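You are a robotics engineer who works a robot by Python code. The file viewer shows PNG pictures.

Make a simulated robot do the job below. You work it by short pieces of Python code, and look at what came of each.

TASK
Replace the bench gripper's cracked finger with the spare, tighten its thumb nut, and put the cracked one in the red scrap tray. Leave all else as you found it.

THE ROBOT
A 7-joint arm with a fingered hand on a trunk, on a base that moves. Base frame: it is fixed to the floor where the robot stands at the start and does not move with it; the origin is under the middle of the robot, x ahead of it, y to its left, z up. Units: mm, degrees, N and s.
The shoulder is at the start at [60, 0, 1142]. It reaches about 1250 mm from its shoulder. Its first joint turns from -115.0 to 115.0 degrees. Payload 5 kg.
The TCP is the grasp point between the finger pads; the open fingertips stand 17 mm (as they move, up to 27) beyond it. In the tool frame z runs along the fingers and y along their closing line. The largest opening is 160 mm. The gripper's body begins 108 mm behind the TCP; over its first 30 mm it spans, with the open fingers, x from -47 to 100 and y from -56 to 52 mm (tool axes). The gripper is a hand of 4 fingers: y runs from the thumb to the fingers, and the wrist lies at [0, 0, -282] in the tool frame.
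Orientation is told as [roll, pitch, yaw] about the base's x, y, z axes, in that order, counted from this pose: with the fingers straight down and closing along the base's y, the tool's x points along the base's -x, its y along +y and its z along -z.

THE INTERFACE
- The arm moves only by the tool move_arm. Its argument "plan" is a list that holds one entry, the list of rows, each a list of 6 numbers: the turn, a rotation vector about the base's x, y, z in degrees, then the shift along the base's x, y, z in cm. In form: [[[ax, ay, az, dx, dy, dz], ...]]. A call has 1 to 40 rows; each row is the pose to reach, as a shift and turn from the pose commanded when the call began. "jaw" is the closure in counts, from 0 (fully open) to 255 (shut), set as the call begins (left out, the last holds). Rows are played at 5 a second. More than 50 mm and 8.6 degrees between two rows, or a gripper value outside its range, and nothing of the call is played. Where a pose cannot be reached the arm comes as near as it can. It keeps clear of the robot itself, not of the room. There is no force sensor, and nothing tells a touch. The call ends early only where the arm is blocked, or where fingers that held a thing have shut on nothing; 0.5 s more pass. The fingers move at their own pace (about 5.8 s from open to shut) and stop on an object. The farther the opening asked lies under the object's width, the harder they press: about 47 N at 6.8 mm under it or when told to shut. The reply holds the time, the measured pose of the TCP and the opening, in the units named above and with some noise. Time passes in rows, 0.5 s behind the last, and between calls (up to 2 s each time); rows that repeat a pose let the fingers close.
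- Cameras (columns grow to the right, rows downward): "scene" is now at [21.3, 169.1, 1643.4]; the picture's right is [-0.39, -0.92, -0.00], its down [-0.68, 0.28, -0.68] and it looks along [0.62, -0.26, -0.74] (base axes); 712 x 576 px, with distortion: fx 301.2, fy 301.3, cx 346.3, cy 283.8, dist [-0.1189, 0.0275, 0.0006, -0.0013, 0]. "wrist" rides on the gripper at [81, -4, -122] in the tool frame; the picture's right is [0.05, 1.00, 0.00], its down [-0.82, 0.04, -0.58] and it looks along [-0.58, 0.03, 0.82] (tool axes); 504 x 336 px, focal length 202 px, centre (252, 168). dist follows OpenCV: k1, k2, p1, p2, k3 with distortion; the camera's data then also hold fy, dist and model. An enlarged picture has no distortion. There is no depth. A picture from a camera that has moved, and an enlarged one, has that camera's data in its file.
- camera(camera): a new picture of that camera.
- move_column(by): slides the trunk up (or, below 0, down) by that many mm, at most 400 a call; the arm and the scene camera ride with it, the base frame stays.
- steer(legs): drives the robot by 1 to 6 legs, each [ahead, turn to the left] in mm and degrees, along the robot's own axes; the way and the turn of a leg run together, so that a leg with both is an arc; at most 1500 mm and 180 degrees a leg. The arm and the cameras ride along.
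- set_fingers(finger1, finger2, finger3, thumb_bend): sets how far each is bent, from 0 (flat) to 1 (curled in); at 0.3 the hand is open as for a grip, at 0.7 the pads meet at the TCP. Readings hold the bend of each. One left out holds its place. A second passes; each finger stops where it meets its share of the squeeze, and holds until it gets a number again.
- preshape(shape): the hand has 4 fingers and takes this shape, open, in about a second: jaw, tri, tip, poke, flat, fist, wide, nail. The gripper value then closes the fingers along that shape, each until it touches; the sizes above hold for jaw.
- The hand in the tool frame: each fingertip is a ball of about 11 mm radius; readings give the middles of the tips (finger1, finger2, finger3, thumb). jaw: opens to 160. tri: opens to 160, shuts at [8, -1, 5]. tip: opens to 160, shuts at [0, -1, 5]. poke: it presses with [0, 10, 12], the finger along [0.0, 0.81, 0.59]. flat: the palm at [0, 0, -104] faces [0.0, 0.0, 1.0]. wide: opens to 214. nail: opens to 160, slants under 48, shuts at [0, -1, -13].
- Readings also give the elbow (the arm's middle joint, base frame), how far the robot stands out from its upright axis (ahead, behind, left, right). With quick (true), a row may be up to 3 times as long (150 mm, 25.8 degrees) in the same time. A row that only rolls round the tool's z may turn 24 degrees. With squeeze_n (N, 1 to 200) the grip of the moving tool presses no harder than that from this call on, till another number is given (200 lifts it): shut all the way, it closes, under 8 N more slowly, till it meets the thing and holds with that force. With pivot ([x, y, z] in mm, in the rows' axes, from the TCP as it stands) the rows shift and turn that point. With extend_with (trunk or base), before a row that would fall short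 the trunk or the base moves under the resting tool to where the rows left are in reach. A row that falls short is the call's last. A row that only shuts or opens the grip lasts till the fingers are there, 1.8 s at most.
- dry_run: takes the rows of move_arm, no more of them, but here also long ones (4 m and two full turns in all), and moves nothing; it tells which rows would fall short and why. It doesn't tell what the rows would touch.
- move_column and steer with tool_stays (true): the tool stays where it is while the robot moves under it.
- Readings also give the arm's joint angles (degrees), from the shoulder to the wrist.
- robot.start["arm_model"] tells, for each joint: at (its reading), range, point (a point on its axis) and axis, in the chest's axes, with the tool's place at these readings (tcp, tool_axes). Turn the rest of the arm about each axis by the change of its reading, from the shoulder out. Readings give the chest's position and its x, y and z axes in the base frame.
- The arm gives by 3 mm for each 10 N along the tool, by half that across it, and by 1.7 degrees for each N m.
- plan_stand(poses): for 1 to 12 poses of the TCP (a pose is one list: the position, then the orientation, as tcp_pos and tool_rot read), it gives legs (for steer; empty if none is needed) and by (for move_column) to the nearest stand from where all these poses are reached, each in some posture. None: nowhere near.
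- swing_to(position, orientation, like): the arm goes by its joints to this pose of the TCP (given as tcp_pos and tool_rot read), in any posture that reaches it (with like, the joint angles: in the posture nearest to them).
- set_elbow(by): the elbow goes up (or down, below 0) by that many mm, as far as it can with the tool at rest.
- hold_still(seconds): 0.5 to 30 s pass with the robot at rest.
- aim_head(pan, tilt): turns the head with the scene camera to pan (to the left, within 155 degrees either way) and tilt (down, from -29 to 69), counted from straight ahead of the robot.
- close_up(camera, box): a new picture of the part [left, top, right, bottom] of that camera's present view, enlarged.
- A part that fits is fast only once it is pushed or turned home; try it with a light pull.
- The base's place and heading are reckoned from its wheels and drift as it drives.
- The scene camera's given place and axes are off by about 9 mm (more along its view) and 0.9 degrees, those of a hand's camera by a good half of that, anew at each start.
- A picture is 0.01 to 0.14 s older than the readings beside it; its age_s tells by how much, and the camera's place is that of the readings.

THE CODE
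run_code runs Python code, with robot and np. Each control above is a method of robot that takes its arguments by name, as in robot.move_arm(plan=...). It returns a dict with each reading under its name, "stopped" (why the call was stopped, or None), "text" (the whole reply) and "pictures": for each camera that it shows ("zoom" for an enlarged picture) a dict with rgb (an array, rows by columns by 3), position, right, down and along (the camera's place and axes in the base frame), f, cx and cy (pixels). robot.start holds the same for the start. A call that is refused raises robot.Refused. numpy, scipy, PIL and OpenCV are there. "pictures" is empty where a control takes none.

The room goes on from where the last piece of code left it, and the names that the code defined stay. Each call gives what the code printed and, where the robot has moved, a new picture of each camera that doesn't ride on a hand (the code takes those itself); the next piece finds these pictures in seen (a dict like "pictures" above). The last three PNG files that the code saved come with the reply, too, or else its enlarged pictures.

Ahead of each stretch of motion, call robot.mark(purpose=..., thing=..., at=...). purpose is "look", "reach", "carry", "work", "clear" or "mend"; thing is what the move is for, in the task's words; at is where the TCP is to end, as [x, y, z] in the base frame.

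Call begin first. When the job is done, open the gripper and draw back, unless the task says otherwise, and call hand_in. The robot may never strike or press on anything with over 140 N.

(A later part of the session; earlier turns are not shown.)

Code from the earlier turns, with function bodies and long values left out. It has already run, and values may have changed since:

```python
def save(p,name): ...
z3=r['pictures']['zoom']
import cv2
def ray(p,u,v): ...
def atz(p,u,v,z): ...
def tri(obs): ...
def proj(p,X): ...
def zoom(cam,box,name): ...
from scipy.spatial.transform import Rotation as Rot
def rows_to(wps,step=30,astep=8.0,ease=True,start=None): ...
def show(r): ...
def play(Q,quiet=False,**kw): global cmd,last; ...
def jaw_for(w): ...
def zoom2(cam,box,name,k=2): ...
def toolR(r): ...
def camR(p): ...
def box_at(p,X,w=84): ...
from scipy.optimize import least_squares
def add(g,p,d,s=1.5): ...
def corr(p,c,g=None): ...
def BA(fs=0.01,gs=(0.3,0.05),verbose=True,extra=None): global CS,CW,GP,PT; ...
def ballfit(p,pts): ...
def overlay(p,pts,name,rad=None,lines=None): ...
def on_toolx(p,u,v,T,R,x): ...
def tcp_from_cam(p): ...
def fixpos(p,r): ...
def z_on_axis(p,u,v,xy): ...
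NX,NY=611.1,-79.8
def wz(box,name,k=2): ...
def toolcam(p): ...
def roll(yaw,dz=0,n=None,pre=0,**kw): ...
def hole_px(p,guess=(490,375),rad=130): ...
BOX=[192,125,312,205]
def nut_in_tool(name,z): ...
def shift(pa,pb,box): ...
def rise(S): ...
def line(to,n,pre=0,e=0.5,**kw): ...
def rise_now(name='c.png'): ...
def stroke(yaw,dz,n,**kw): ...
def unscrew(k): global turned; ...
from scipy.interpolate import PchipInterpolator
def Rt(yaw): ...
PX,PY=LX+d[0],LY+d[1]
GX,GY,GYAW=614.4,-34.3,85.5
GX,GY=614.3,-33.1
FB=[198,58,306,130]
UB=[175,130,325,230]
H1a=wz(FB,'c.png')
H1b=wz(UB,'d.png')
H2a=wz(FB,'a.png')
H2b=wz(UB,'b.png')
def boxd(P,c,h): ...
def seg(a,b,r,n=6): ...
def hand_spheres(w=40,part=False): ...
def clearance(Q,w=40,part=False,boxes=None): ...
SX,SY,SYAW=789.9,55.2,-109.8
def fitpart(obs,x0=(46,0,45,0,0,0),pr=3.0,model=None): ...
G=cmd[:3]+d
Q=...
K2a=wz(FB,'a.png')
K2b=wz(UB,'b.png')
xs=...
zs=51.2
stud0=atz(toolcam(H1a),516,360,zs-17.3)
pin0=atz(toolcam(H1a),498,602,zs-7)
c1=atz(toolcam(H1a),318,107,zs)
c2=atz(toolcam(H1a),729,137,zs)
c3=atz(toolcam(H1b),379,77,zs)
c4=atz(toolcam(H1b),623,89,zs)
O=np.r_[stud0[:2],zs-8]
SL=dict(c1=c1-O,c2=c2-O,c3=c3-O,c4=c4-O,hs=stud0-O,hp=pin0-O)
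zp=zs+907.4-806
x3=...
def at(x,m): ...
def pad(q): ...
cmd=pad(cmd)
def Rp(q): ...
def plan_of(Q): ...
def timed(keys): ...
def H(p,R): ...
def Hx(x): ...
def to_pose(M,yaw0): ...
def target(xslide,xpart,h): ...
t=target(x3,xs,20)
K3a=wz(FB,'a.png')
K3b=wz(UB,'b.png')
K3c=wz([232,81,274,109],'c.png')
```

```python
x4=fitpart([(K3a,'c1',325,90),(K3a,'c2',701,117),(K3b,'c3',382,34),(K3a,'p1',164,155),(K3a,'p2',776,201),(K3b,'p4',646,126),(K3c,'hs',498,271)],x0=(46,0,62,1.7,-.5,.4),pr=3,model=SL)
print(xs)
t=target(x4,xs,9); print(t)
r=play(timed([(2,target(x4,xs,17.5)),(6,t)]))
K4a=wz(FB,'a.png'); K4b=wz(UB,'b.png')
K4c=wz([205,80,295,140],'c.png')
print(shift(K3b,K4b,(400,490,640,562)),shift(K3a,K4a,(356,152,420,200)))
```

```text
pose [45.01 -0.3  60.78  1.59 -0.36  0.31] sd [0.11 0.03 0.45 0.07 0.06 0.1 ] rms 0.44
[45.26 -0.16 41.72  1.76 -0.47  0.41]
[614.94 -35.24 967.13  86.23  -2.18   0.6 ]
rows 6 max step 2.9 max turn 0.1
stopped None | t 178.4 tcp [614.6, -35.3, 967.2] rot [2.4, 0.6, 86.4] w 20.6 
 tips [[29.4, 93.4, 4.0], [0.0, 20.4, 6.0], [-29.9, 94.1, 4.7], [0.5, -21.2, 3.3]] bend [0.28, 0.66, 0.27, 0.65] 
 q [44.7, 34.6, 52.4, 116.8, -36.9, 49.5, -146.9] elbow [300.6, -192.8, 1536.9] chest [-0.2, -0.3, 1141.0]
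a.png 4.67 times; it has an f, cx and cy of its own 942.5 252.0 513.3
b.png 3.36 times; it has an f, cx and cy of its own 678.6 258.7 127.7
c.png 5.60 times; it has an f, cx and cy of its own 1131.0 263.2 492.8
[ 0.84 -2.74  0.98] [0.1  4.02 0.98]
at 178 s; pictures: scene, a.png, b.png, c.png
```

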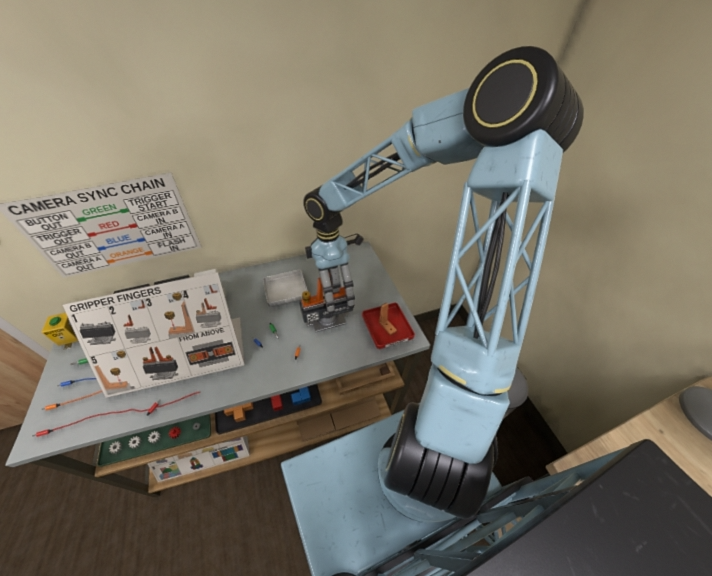

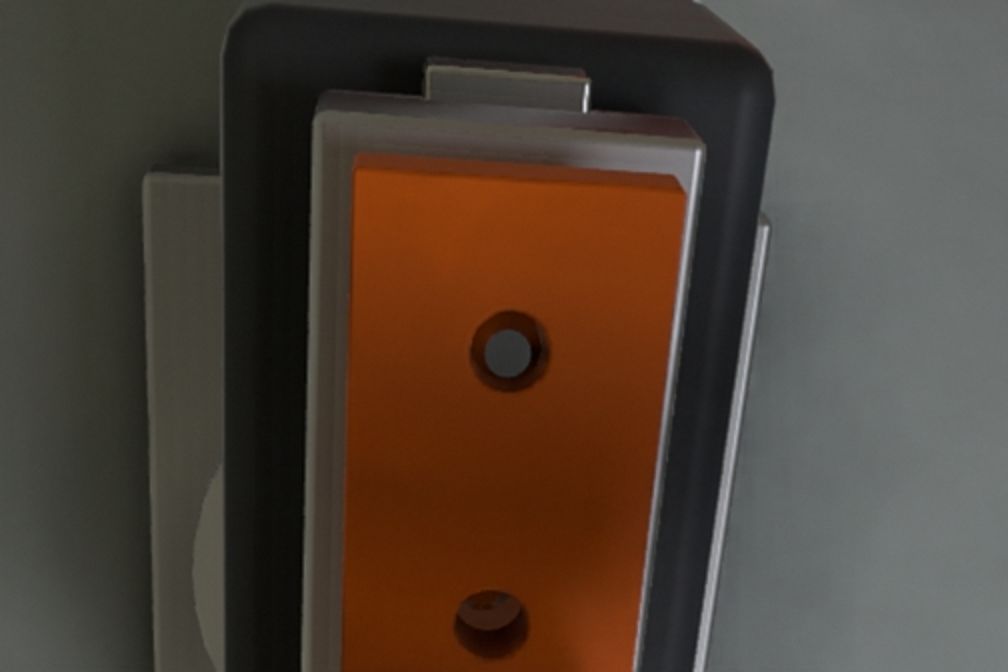

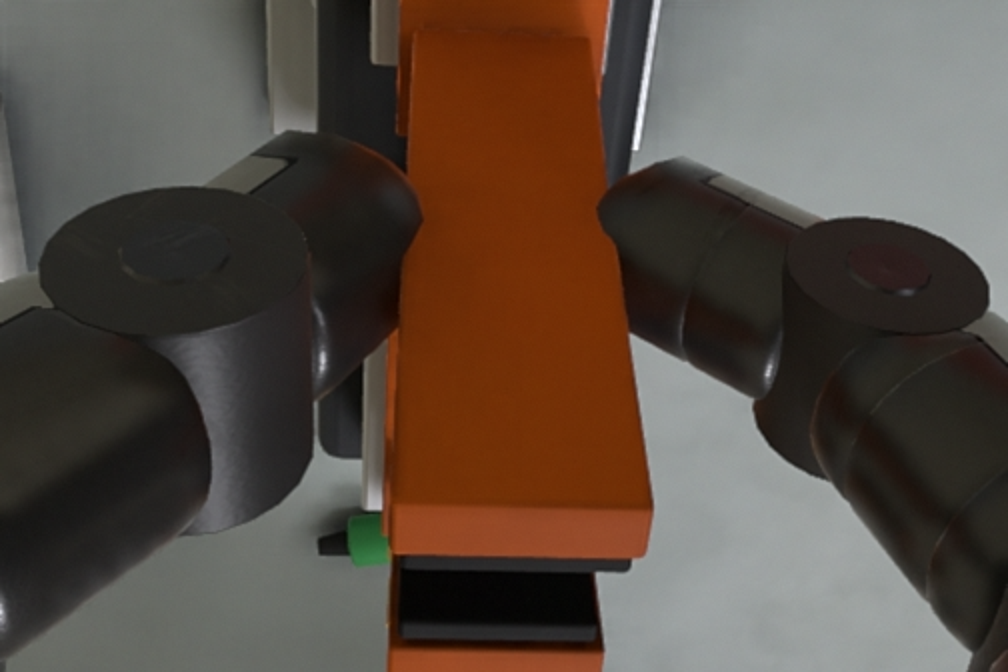

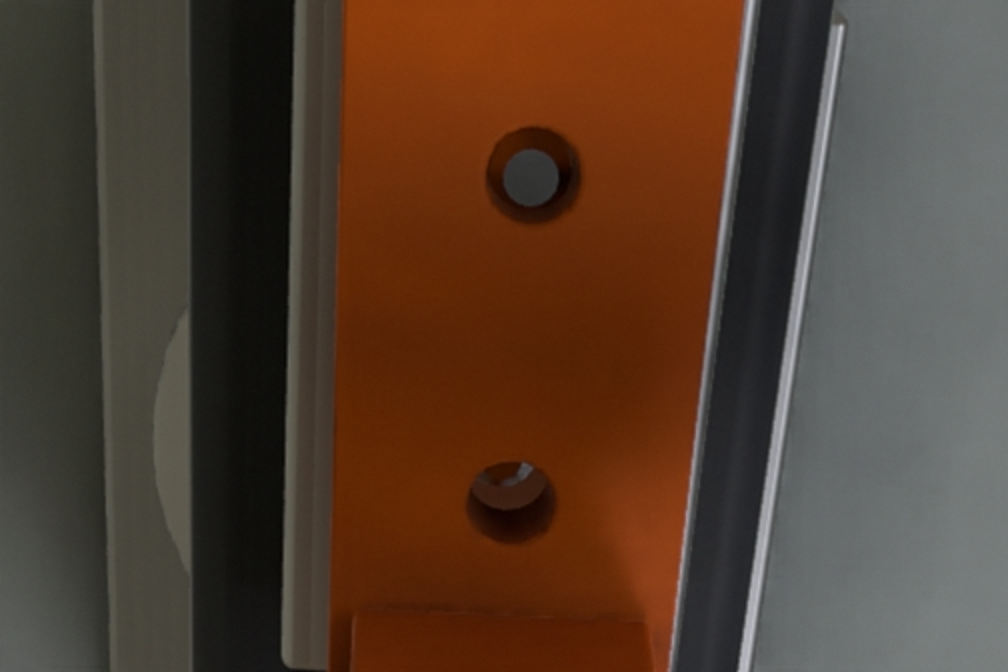

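```python
x5=fitpart([(K4a,'c1',313,113),(K4a,'c2',706,146),(K4b,'c3',370,64),(K4a,'p1',142,175),(K4a,'p2',770,221),(K4b,'p4',640,151),(K4c,'hs',531,178)],x0=(46,0,52,1.7,-.5,.4),pr=3,model=SL)
print('holes',at(xs,[0,0,8]),at(xs,[-25,0,8]),'stud',at(x5,[0,0,0]),'pin',at(x5,SL['hp']))
x5b=x5.copy(); x5b[3:5]=xs[3:5]+0.5*(x5[3:5]-xs[3:5])
t=target(x5b,xs,-1.0); print(cmd,t)
r=play(timed([(2,target(x5b,xs,7)),(6,t)]))
K5a=wz(FB,'a.png'); K5b=wz(UB,'b.png')
S13=zoom('scene',[295,270,360,325],'c.png')
print(shift(K3b,K5b,(400,490,640,562)),shift(K3a,K5a,(356,152,420,200)))
```

```text
pose [44.4  -0.73 51.55  2.22 -0.65  0.68] sd [0.11 0.05 0.43 0.07 0.06 0.1 ] rms 0.67
holes [45.2  -0.4  49.72] [20.2  -0.58 49.51] stud [44.4  -0.73 51.55] pin [19.16 -1.01 52.25]
[614.94 -35.24 967.13  86.23  -2.18   0.6 ] [615.22 -34.56 956.36  85.97  -1.94   0.51]
rows 6 max step 2.6 max turn 0.2
stopped None | t 179.7 tcp [614.0, -34.5, 957.0] rot [1.8, 0.4, 85.9] w 20.6 
 tips [[29.4, 93.4, 4.0], [0.0, 20.4, 6.0], [-29.9, 94.1, 4.7], [0.5, -21.2, 3.3]] bend [0.28, 0.66, 0.27, 0.65] 
 q [44.2, 35.1, 51.5, 117.5, -37.8, 47.6, -145.7] elbow [306.0, -190.1, 1531.8] chest [-0.1, -0.3, 1141.0]
a.png 4.67 times; it has an f, cx and cy of its own 942.5 252.0 513.3
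b.png 3.36 times; it has an f, cx and cy of its own 678.6 258.7 127.7
[0.36 0.52 0.99] [ 0.96 -0.11  0.99]
at 180 s; pictures: scene, a.png, b.png, c.png
```

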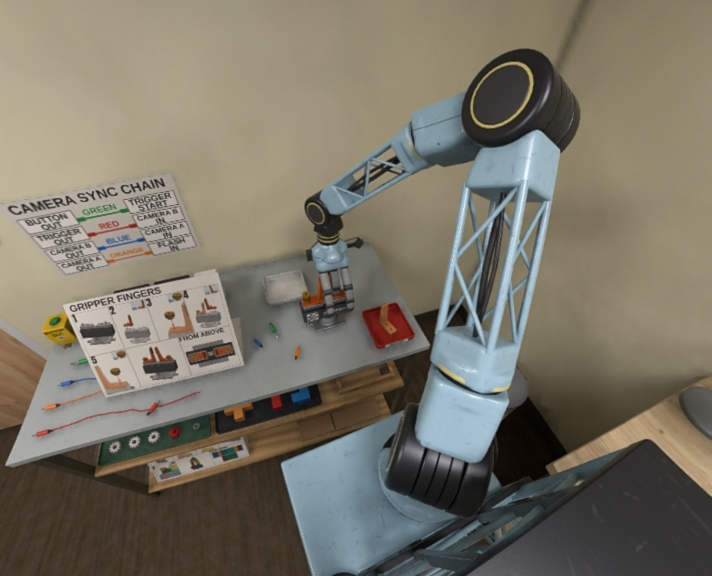

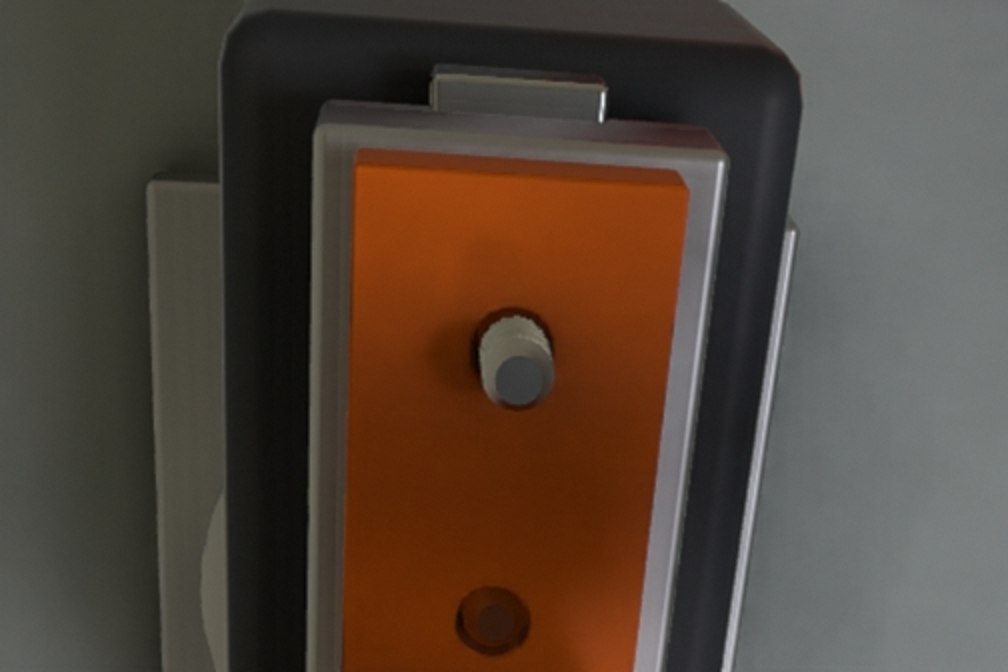

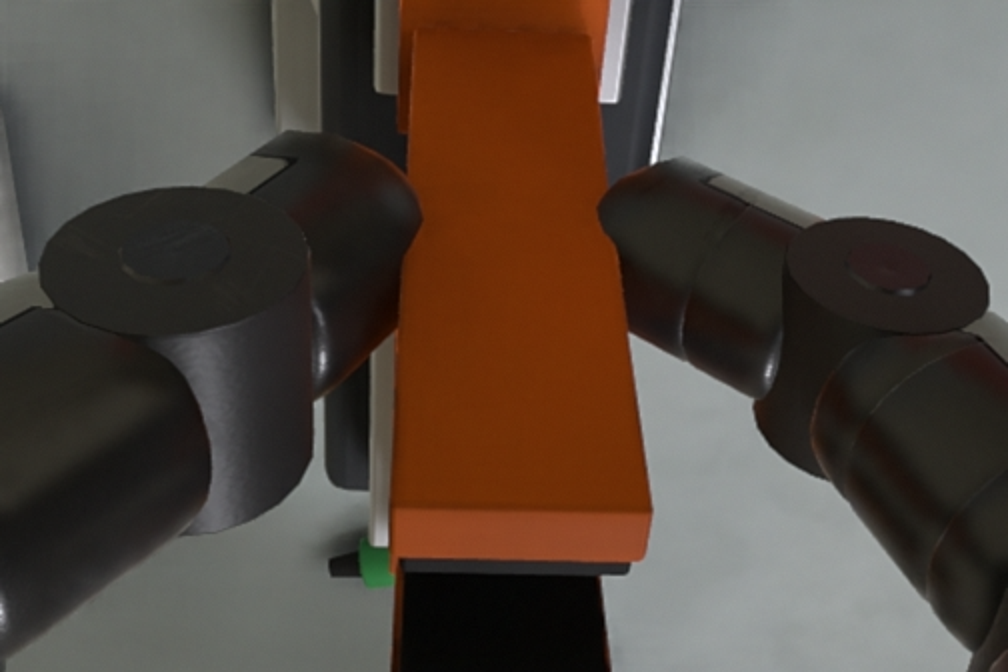

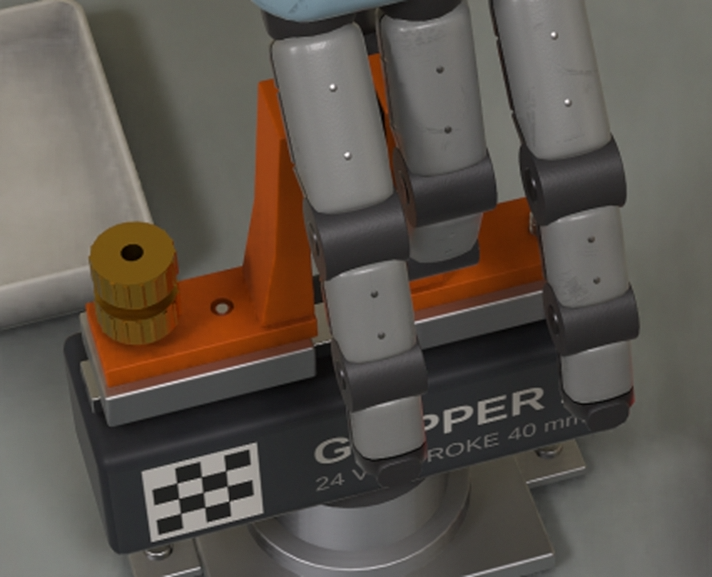

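```python
robot.mark(purpose='clear',thing='spare finger',at=[float(v) for v in cmd[:3]])
r=play([cmd],jaw=jaw_for(40))
K6a=wz(FB,'a.png'); print(shift(K5a,K6a,(356,152,420,200)),shift(K5a,K6a,(420,55,620,125)))
robot.mark(purpose='reach',thing='thumb nut',at=[PX,PY,947.5])
Q=timed([(3,[cmd[0],cmd[1],985,85.5,-1.2,0.3]),(6,[cmd[0],cmd[1]+2,1030,79]),(16,[618,10,1040,9]),(24,[PX,PY,1030,-52]),(28,[PX,PY,985,-65]),(30,[PX,PY,972,-65])])
print(clearance(Q,40))
r=play(Q)
L0=wz(BOX,'b.png'); print(hole_px(L0,(487,250)))
S14=zoom('scene',[295,270,360,325],'c.png')
```

```text
stopped None | t 181.3 tcp [614.7, -34.2, 955.8] rot [1.9, 0.3, 85.8] w 41.6 
 tips [[29.4, 123.8, -14.2], [-0.1, 30.9, 6.0], [-29.8, 124.8, -14.8], [0.9, -32.7, 4.1]] bend [0.03, 0.6, 0.01, 0.59] 
 q [44.1, 35.2, 51.4, 117.5, -37.9, 47.5, -145.6] elbow [304.5, -191.3, 1534.8] chest [-0.2, -0.3, 1141.0]
a.png 4.67 times; it has an f, cx and cy of its own 942.5 252.0 513.3
[-0.72  1.1   0.99] [-0.94 -0.11  0.98]
rows 30 max step 18.6 max turn 8.7
{'upL': (9.6, 26.5), 'nutL': (7.8, 30.0), 'footL': (33.6, 0.0), 'body': (29.3, 0.0), 'stud': (42.2, 0.0)}
7.8
Traceback (most recent call last):
  File "code49", line 7, in <module>
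    r=play(Q)
  File "code8", line 7, in play
    r=robot.move_arm(plan=plan_of(Q),**kw)
Refused: row 19 steps farther than a row can; nothing moved
at 181 s; pictures: scene, a.png
```

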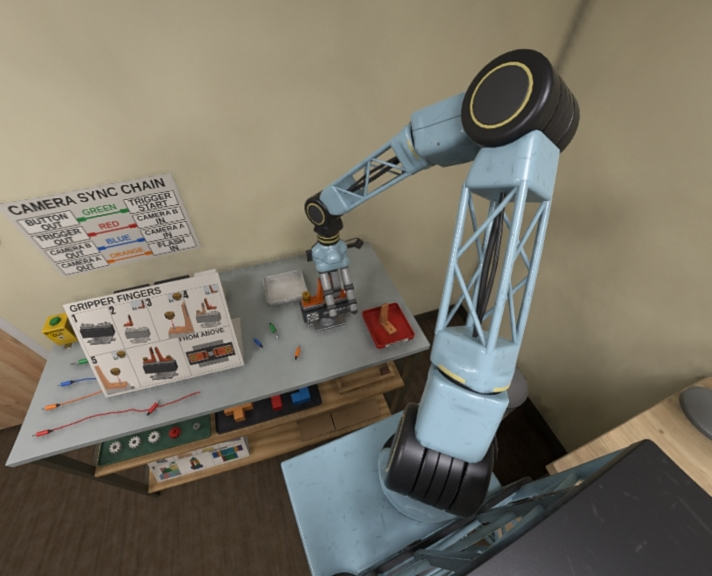

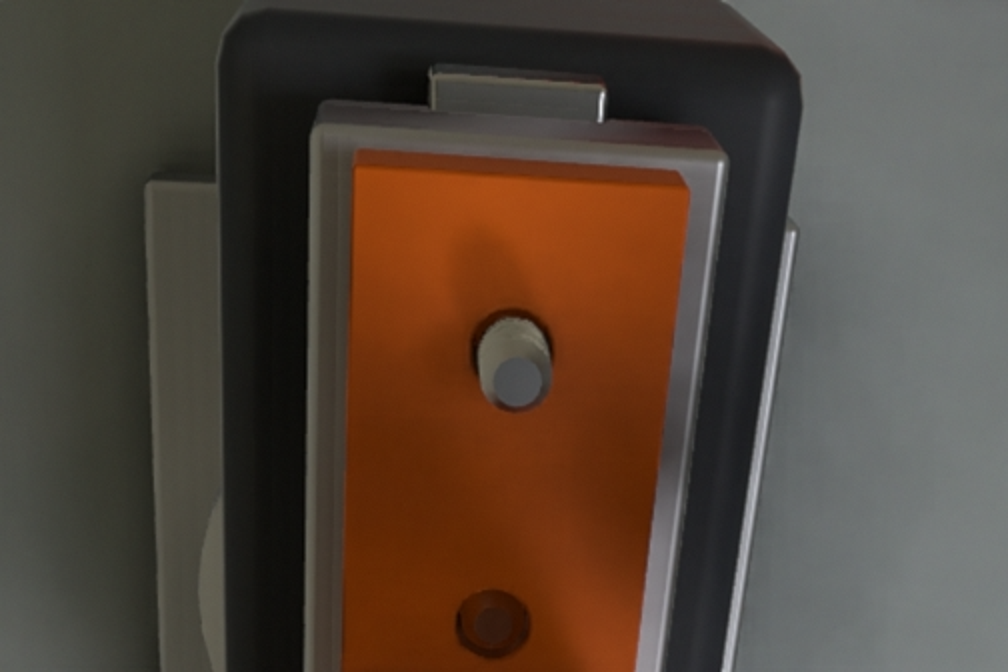

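```python
Q=timed([(3,[cmd[0],cmd[1],985,85.5,-1.2,0.3]),(6,[cmd[0],cmd[1]+2,1030,79]),(16,[618,10,1040,11]),(25,[PX,PY,1030,-53]),(29,[PX,PY,985,-65]),(31,[PX,PY,972,-65])])
print(clearance(Q,40))
r=play(Q)
L0=wz(BOX,'b.png'); h=hole_px(L0,(487,250)); print(h,atz(toolcam(L0),h[0],h[1],22.8))
S14=zoom('scene',[295,270,360,325],'c.png')
```

```text
rows 31 max step 18.6 max turn 8.1
{'upL': (9.7, 27.5), 'nutL': (7.8, 31.0), 'footL': (33.6, 0.0), 'body': (29.3, 0.0), 'stud': (42.2, 0.0)}
7.8
stopped None | t 188.0 tcp [619.9, 45.5, 971.7] rot [-0.1, -0.1, -65.1] w 41.6 
 tips [[29.6, 123.8, -15.3], [-0.1, 30.9, 6.0], [-29.6, 124.9, -13.6], [0.9, -32.7, 4.1]] bend [0.02, 0.6, 0.01, 0.59] 
 q [13.7, 24.9, 22.1, 117.4, -14.2, 40.4, -7.4] elbow [302.8, -44.7, 1577.5] chest [-0.4, -0.2, 1141.3]
b.png 4.20 times; it has an f, cx and cy of its own 848.3 252.0 180.6
[486.2  250.02  64.75] [ 0.55  0.06 22.8 ]
at 188 s; pictures: scene, b.png, c.png
```

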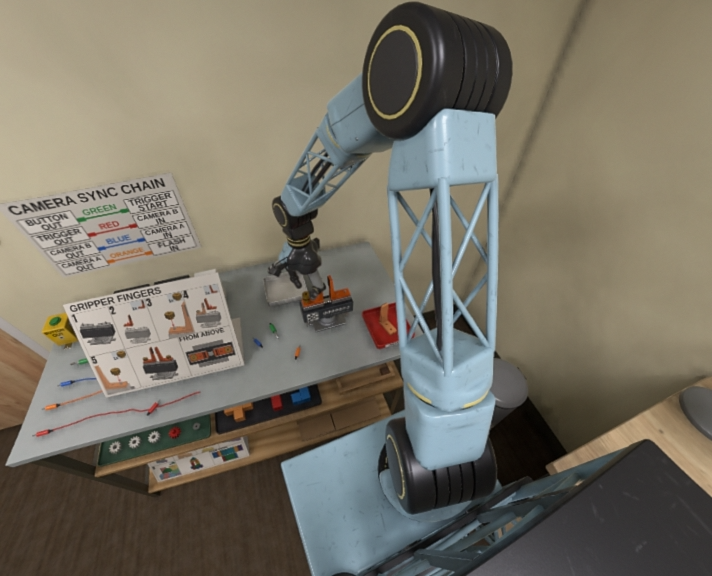

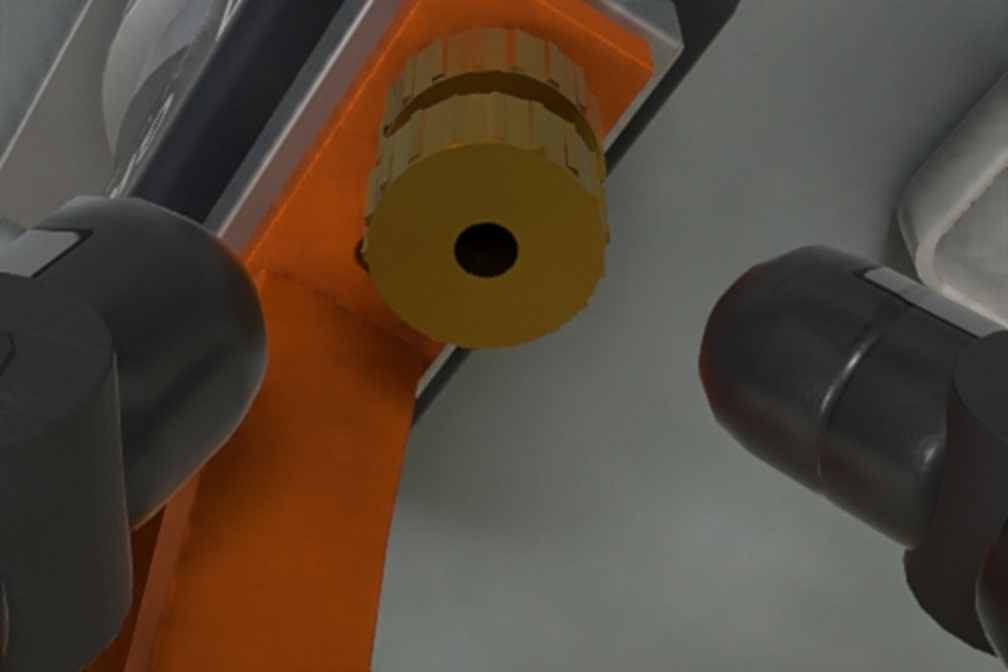

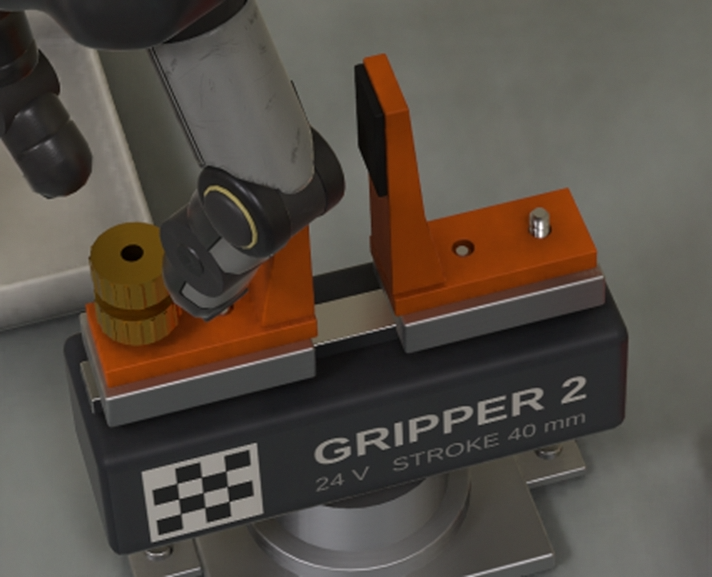

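```python
d=Rt(-65)@[0.5,0,0]
r=play(timed([(4,[PX+d[0],PY+d[1],947.6,-65])]),jaw=jaw_for(33))
L1=wz(BOX,'a.png'); h=hole_px(L1); print(h,atz(toolcam(L1),h[0],h[1],-1.6))
assert abs(atz(toolcam(L1),h[0],h[1],-1.6)[0])<1.3
r=play([cmd],jaw=255,squeeze_n=10)
L2=wz(BOX,'b.png'); h=hole_px(L2); print(h,atz(toolcam(L1),h[0],h[1],-1.6))
```

```text
rows 4 max step 8.4 max turn 0.0
stopped None | t 189.2 tcp [620.4, 47.0, 947.1] rot [-0.1, -0.1, -65.1] w 32.3 
 tips [[30.0, 121.1, -11.7], [-0.6, 26.3, 6.0], [-30.1, 123.3, -12.8], [0.2, -27.8, 4.4]] bend [0.04, 0.62, 0.03, 0.62] 
 q [12.6, 27.0, 21.0, 118.0, -15.5, 37.7, -6.3] elbow [319.7, -42.5, 1570.4] chest [-0.3, -0.2, 1141.3]
a.png 4.20 times; it has an f, cx and cy of its own 848.3 252.0 180.6
[473.83 402.08  73.4 ] [-0.95 -0.91 -1.6 ]
stopped None | t 190.7 tcp [620.6, 47.0, 947.0] rot [-0.1, -0.1, -65.1] w 20.1 
 tips [[30.3, 111.4, -2.3], [-0.1, 19.3, 6.7], [-30.4, 112.0, -5.1], [-0.4, -22.9, 4.3]] bend [0.14, 0.66, 0.13, 0.64] 
 q [12.6, 27.0, 21.0, 118.0, -15.5, 37.6, -6.2] elbow [319.7, -42.5, 1570.4] chest [-0.2, -0.2, 1141.3]
b.png 4.20 times; it has an f, cx and cy of its own 848.3 252.0 180.6
[475.86 404.    73.96] [-1.16 -0.72 -1.6 ]
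at 191 s; pictures: scene, a.png, b.png
```

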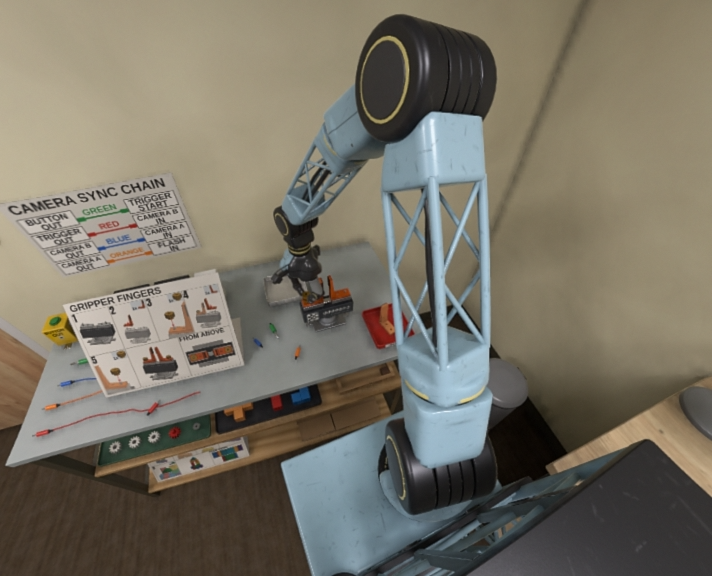

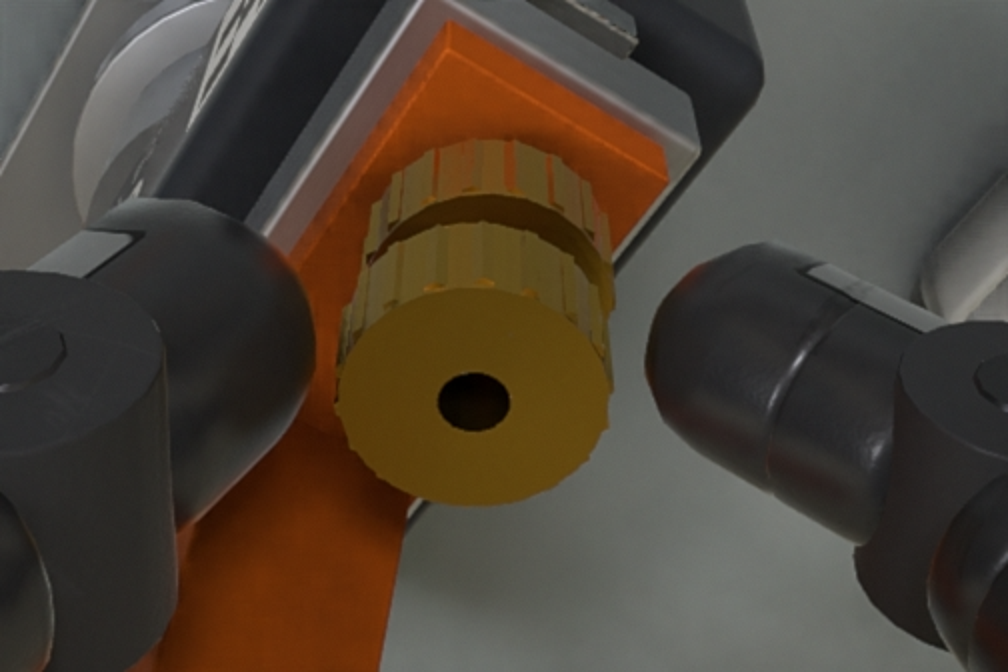

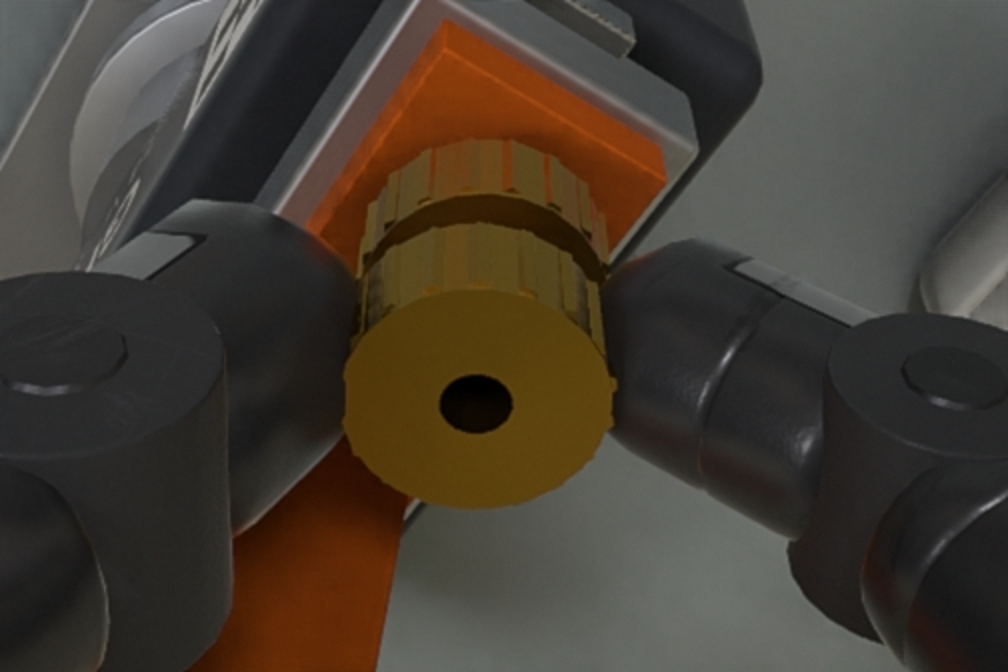

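```python
robot.mark(purpose='carry',thing='thumb nut',at=[NX,NY,936])
Q=timed([(2,[cmd[0],cmd[1],962,-65]),(6,[cmd[0],cmd[1],1020,-64]),(10,[616,-18,1035,-62]),(14,[NX,NY,1020,-60]),(19,[NX,NY,963,-60])])
r=play(Q)
L3=wz(BOX,'a.png'); h=hole_px(L3); print(h,atz(toolcam(L1),h[0],h[1],-1.6))
L4=wz([208,122,298,182],'b.png')
L5=wz([190,70,400,210],'c.png')
```

```text
rows 19 max step 21.3 max turn 0.7
stopped None | t 195.2 tcp [611.6, -78.3, 961.5] rot [0.1, 0.1, -59.8] w 20.0 
 tips [[30.7, 94.6, 3.7], [-0.1, 19.3, 6.7], [-29.1, 97.1, 4.7], [-0.4, -22.9, 4.3]] bend [0.27, 0.66, 0.25, 0.65] 
 q [25.9, 25.1, 21.3, 118.5, -14.1, 38.9, -25.5] elbow [288.1, -93.9, 1579.7] chest [0.1, -0.8, 1141.9]
a.png 4.20 times; it has an f, cx and cy of its own 848.3 252.0 180.6
[477.97 403.86  73.65] [-1.13 -0.53 -1.6 ]
b.png 5.60 times; it has an f, cx and cy of its own 1131.0 246.4 257.6
c.png 2.40 times; it has an f, cx and cy of its own 484.7 148.8 235.2
at 195 s; pictures: scene, a.png, b.png, c.png
```

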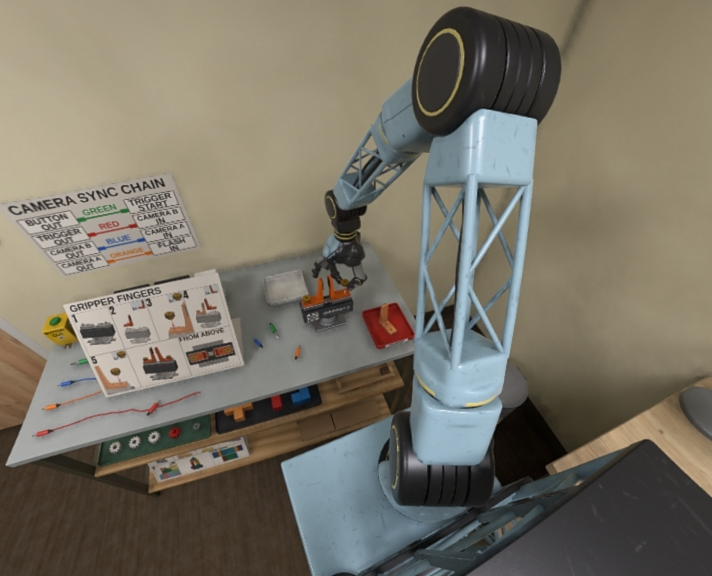

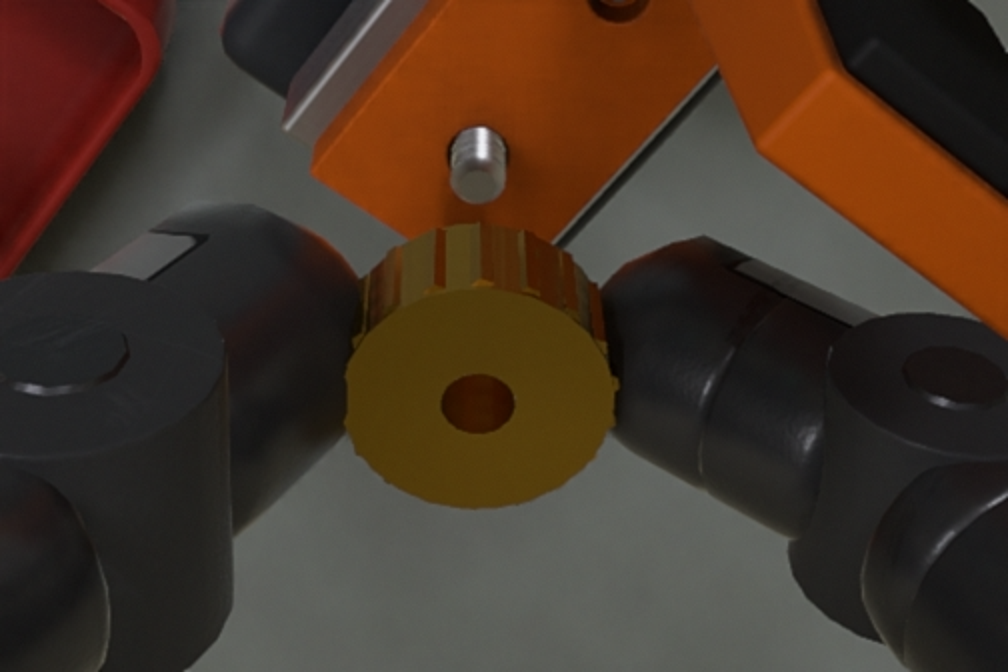

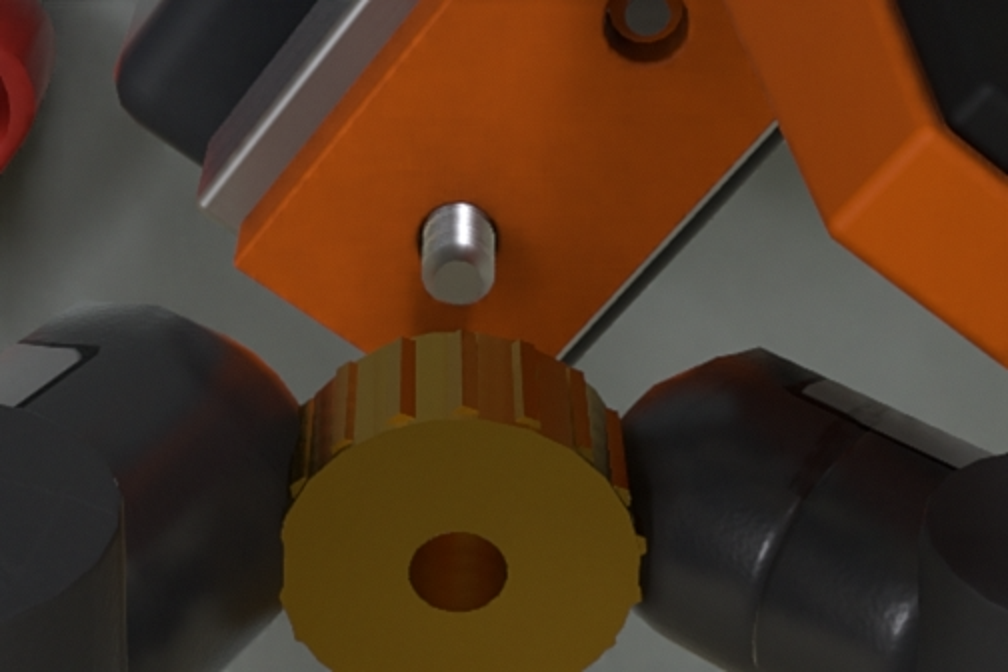

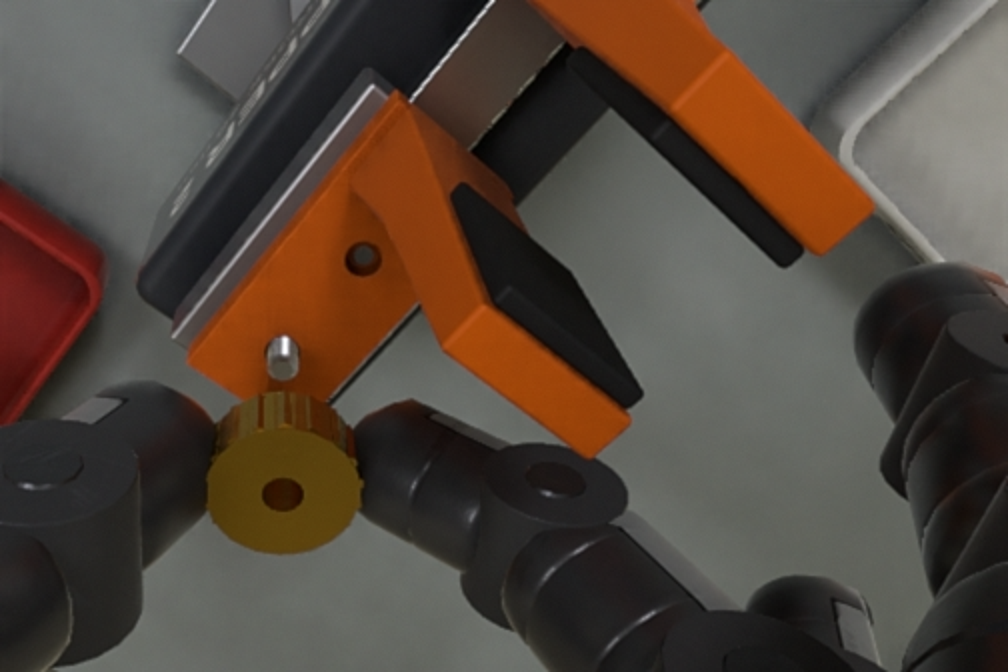

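```python
def pnp(obs,guess=None):
    # pose of the tool in the fitted world from known points
    g=pad(cmd if guess is None else guess)
    def cam(p,q):
        c=toolcam(p); R=Rp(q); c['position']=q[:3]+R@c['position']
        for k in('right','down','along'): c[k]=R@c[k]
        return c
    def res(q): return np.r_[np.ravel([(proj(cam(p,q),PT[n])-[u,v])/s for p,n,u,v,s in obs]),(q-g-[0,1,0,0,0,0])/[1.2,1.2,.8,.25,.2,.2]]
    s=least_squares(res,g); print('tool',s.x,'rms',np.sqrt(np.mean(s.fun**2)).round(2)); return s.x,(lambda p:cam(p,s.x))
qq,camf=pnp([(L4,'stud',458,282,1.2),(L5,'pinR',363,259,1.5),(L5,'plnr',177,52,1.5),(L5,'Lnf',671,107,2),(L5,'Lnb',727,49,2),(L5,'Lff',821,258,2),(L5,'Lfb',878,208,2),(L5,'Rnb',441,349,4),(L5,'Rnf',484,303,4),(L5,'Rfb',592,460,4),(L5,'Rff',633,420,4)])
def scene_nut(name='c.png'):
    S=zoom('scene',[295,270,360,325],name); b=shift(z3,S,(400,380,600,470))
    hsv=cv2.cvtColor(S['rgb'],cv2.COLOR_RGB2HSV)
    a=cv2.cvtColor(z3['rgb'],cv2.COLOR_RGB2GRAY).astype(np.float32); g=S['rgb'][...,1].astype(np.float32); a=z3['rgb'][...,1].astype(np.float32)
    v0=int(180-2.19*(cmd[2]+1.5-932.3))-16
    c=cv2.matchTemplate(g[v0:v0+58,510:568],a[180:206,524:554],cv2.TM_CCOEFF_NORMED); j,i=np.unravel_index(c.argmax(),c.shape)
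    sub=lambda l,m,r:0.5*(l-r)/(l-2*m+r)
    du=510+i+sub(*c[j,i-1:i+2])-524-b[0]; dv=v0+j+sub(*c[j-1:j+2,i])-180-b[1]
    q=corr(z3,CS,GP['S']); u,v=proj(q,PT['nutR'])+[du,dv]; print('scene shift',round(du,2),round(dv,2),'score',round(c.max(),2)); return q,u,v
sn=scene_nut()
X,e=tri([sn,(camf(L3),h[0],h[1])]); print('nut top',X,e,'in tool',Rp(qq).T@(X-qq[:3]),'stud',PT['stud'],PT['nutR'])
print('by prior',qq[:3]+Rp(qq)@atz(toolcam(L3),h[0],h[1],-1.8))
```

```text
tool [611.37 -78.49 962.99 -59.96   0.1   -0.1 ] rms 1.0
scene shift -1.82 -73.02 score 0.99
nut top [610.77 -78.58 966.07] [0.2, 0.2] in tool [ 0.22 -0.57 -3.08] stud [610.95 -79.71 924.77] [611.17 -79.47 932.58]
by prior [611.4  -79.61 964.79]
at 195 s; pictures: c.png
```

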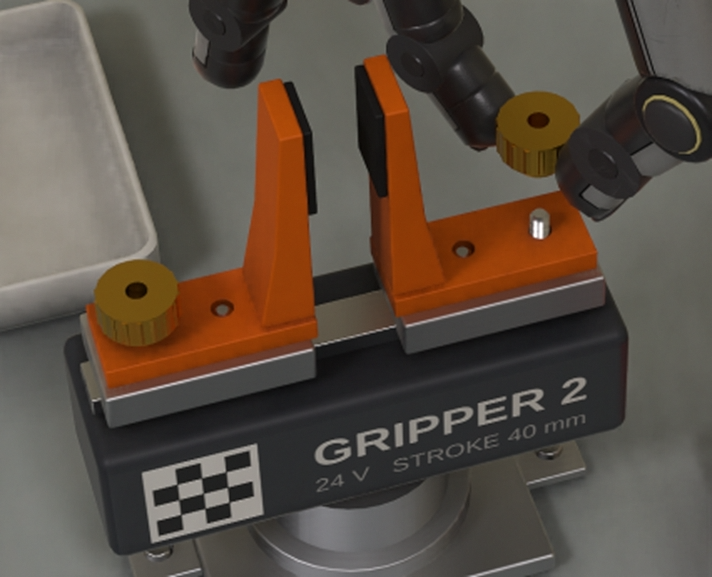

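```python
r=play(timed([(4,[NX+0.05,NY-0.7,940.8,-60,-0.8,0])]))
L6=wz(BOX,'a.png'); h=hole_px(L6); print(h)
L7=wz([190,70,400,210],'b.png')
sn=scene_nut()
```

```text
rows 4 max step 7.6 max turn 0.3
stopped None | t 196.4 tcp [612.0, -78.8, 941.0] rot [0.6, 0.1, -59.9] w 20.0 
 tips [[30.7, 94.6, 3.7], [-0.1, 19.3, 6.7], [-29.1, 97.1, 4.7], [-0.4, -22.9, 4.3]] bend [0.27, 0.66, 0.25, 0.65] 
 q [25.5, 26.9, 20.5, 119.4, -15.0, 35.6, -25.0] elbow [304.2, -101.9, 1569.9] chest [0.2, -0.8, 1141.9]
a.png 4.20 times; it has an f, cx and cy of its own 848.3 252.0 180.6
[478.   403.87  73.61]
b.png 2.40 times; it has an f, cx and cy of its own 484.7 148.8 235.2
scene shift 1.81 -23.09 score 0.98
at 196 s; pictures: scene, a.png, b.png, c.png
```

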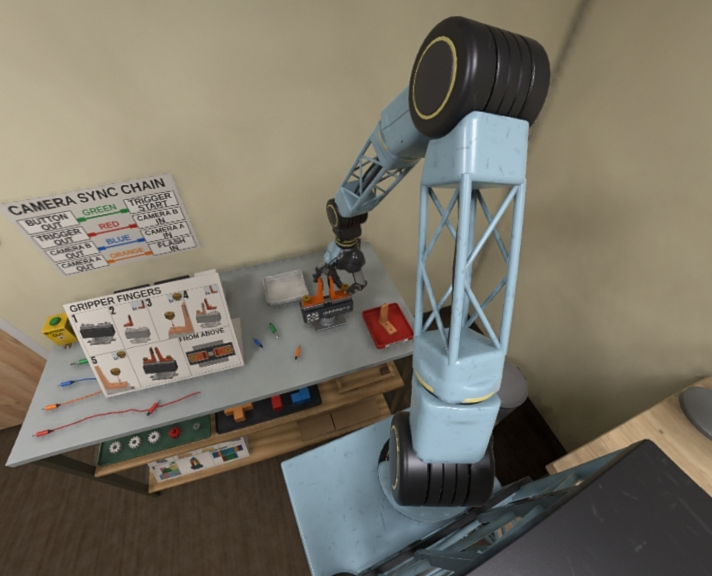

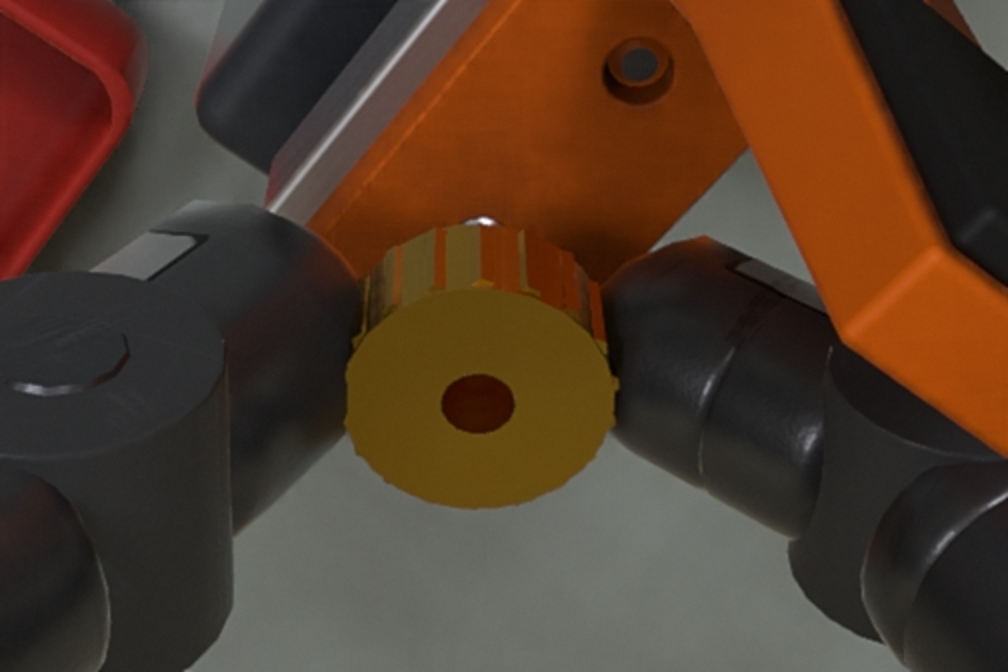

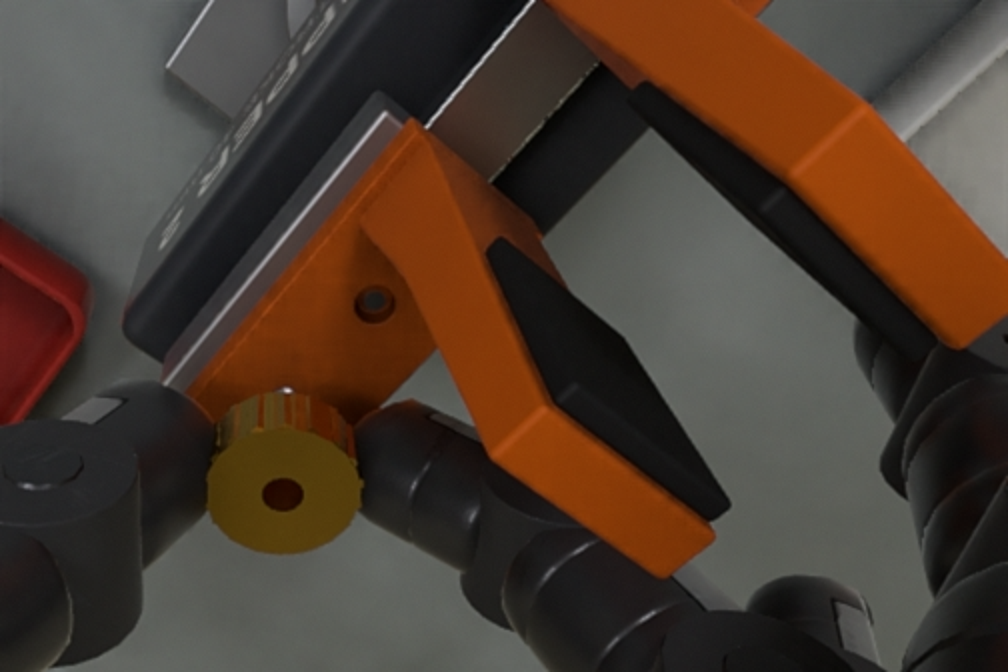

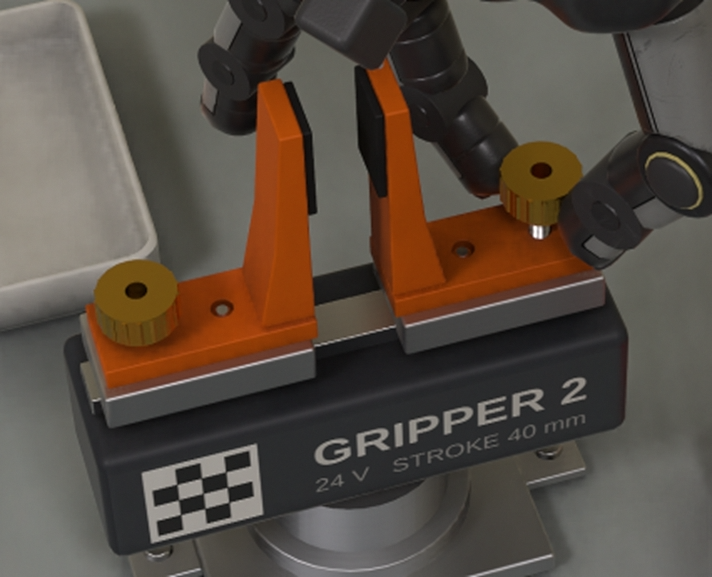

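```python
PT['pintop']=PT['pinR']-[0,0,0.9]
qq,camf=pnp([(L6,'pintop',639,64,1.2),(L7,'plnr',165,68,1.5),(L7,'Lnf',785,180,2),(L7,'Lnb',865,101,2),(L7,'Lff',959,353,2),(L7,'Rnb',490,460,4),(L7,'Rnf',545,401,4),(L7,'Rfb',664,582,4),(L7,'Rff',718,534,4)])
X,e=tri([sn,(camf(L6),h[0],h[1])]); print('nut top',X,e,'in tool',Rp(qq).T@(X-qq[:3]),'stud',PT['stud'],PT['nutR'])
print('by prior',qq[:3]+Rp(qq)@atz(toolcam(L3),h[0],h[1],-2.2))
print(proj(camf(L6),[611.05,-79.6,915.4]+3*Rp(qq)[:,0]))
```

```text
tool [611.43 -79.44 939.74 -60.05  -0.56  -0.01] rms 0.9
nut top [610.97 -79.86 942.91] [0.1, 0.1] in tool [-0.13 -0.58 -3.17] stud [610.95 -79.71 924.77] [611.17 -79.47 932.58]
by prior [611.29 -80.33 941.94]
[480.65 220.73]
at 196 s; pictures: none, as the robot has not moved
```

```python
r=play(timed([(2,[NX,NY-0.3,939.3,-62,-0.7,0]),(5,[NX,NY-0.3,935.2,-67,-0.6,0])]))
L8=wz(BOX,'a.png'); h=hole_px(L8); print(h)
sn=scene_nut(); print(rise_now())
```

```text
rows 5 max step 1.8 max turn 2.1
stopped None | t 197.7 tcp [610.8, -78.7, 936.3] rot [0.5, 0.1, -66.9] w 19.8 
 tips [[30.7, 94.6, 3.7], [-0.1, 19.3, 6.7], [-29.1, 97.1, 4.7], [-0.4, -22.9, 4.3]] bend [0.27, 0.66, 0.25, 0.65] 
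 q [23.7, 27.1, 18.4, 119.5, -13.8, 35.0, -18.9] elbow [307.1, -94.3, 1568.1] chest [0.1, -0.8, 1141.9]
a.png 4.20 times; it has an f, cx and cy of its own 848.3 252.0 180.6
[480.73 404.04  73.38]
scene shift 1.06 -13.02 score 0.98
[5.95 0.32 0.98]
at 198 s; pictures: scene, a.png, c.png
```

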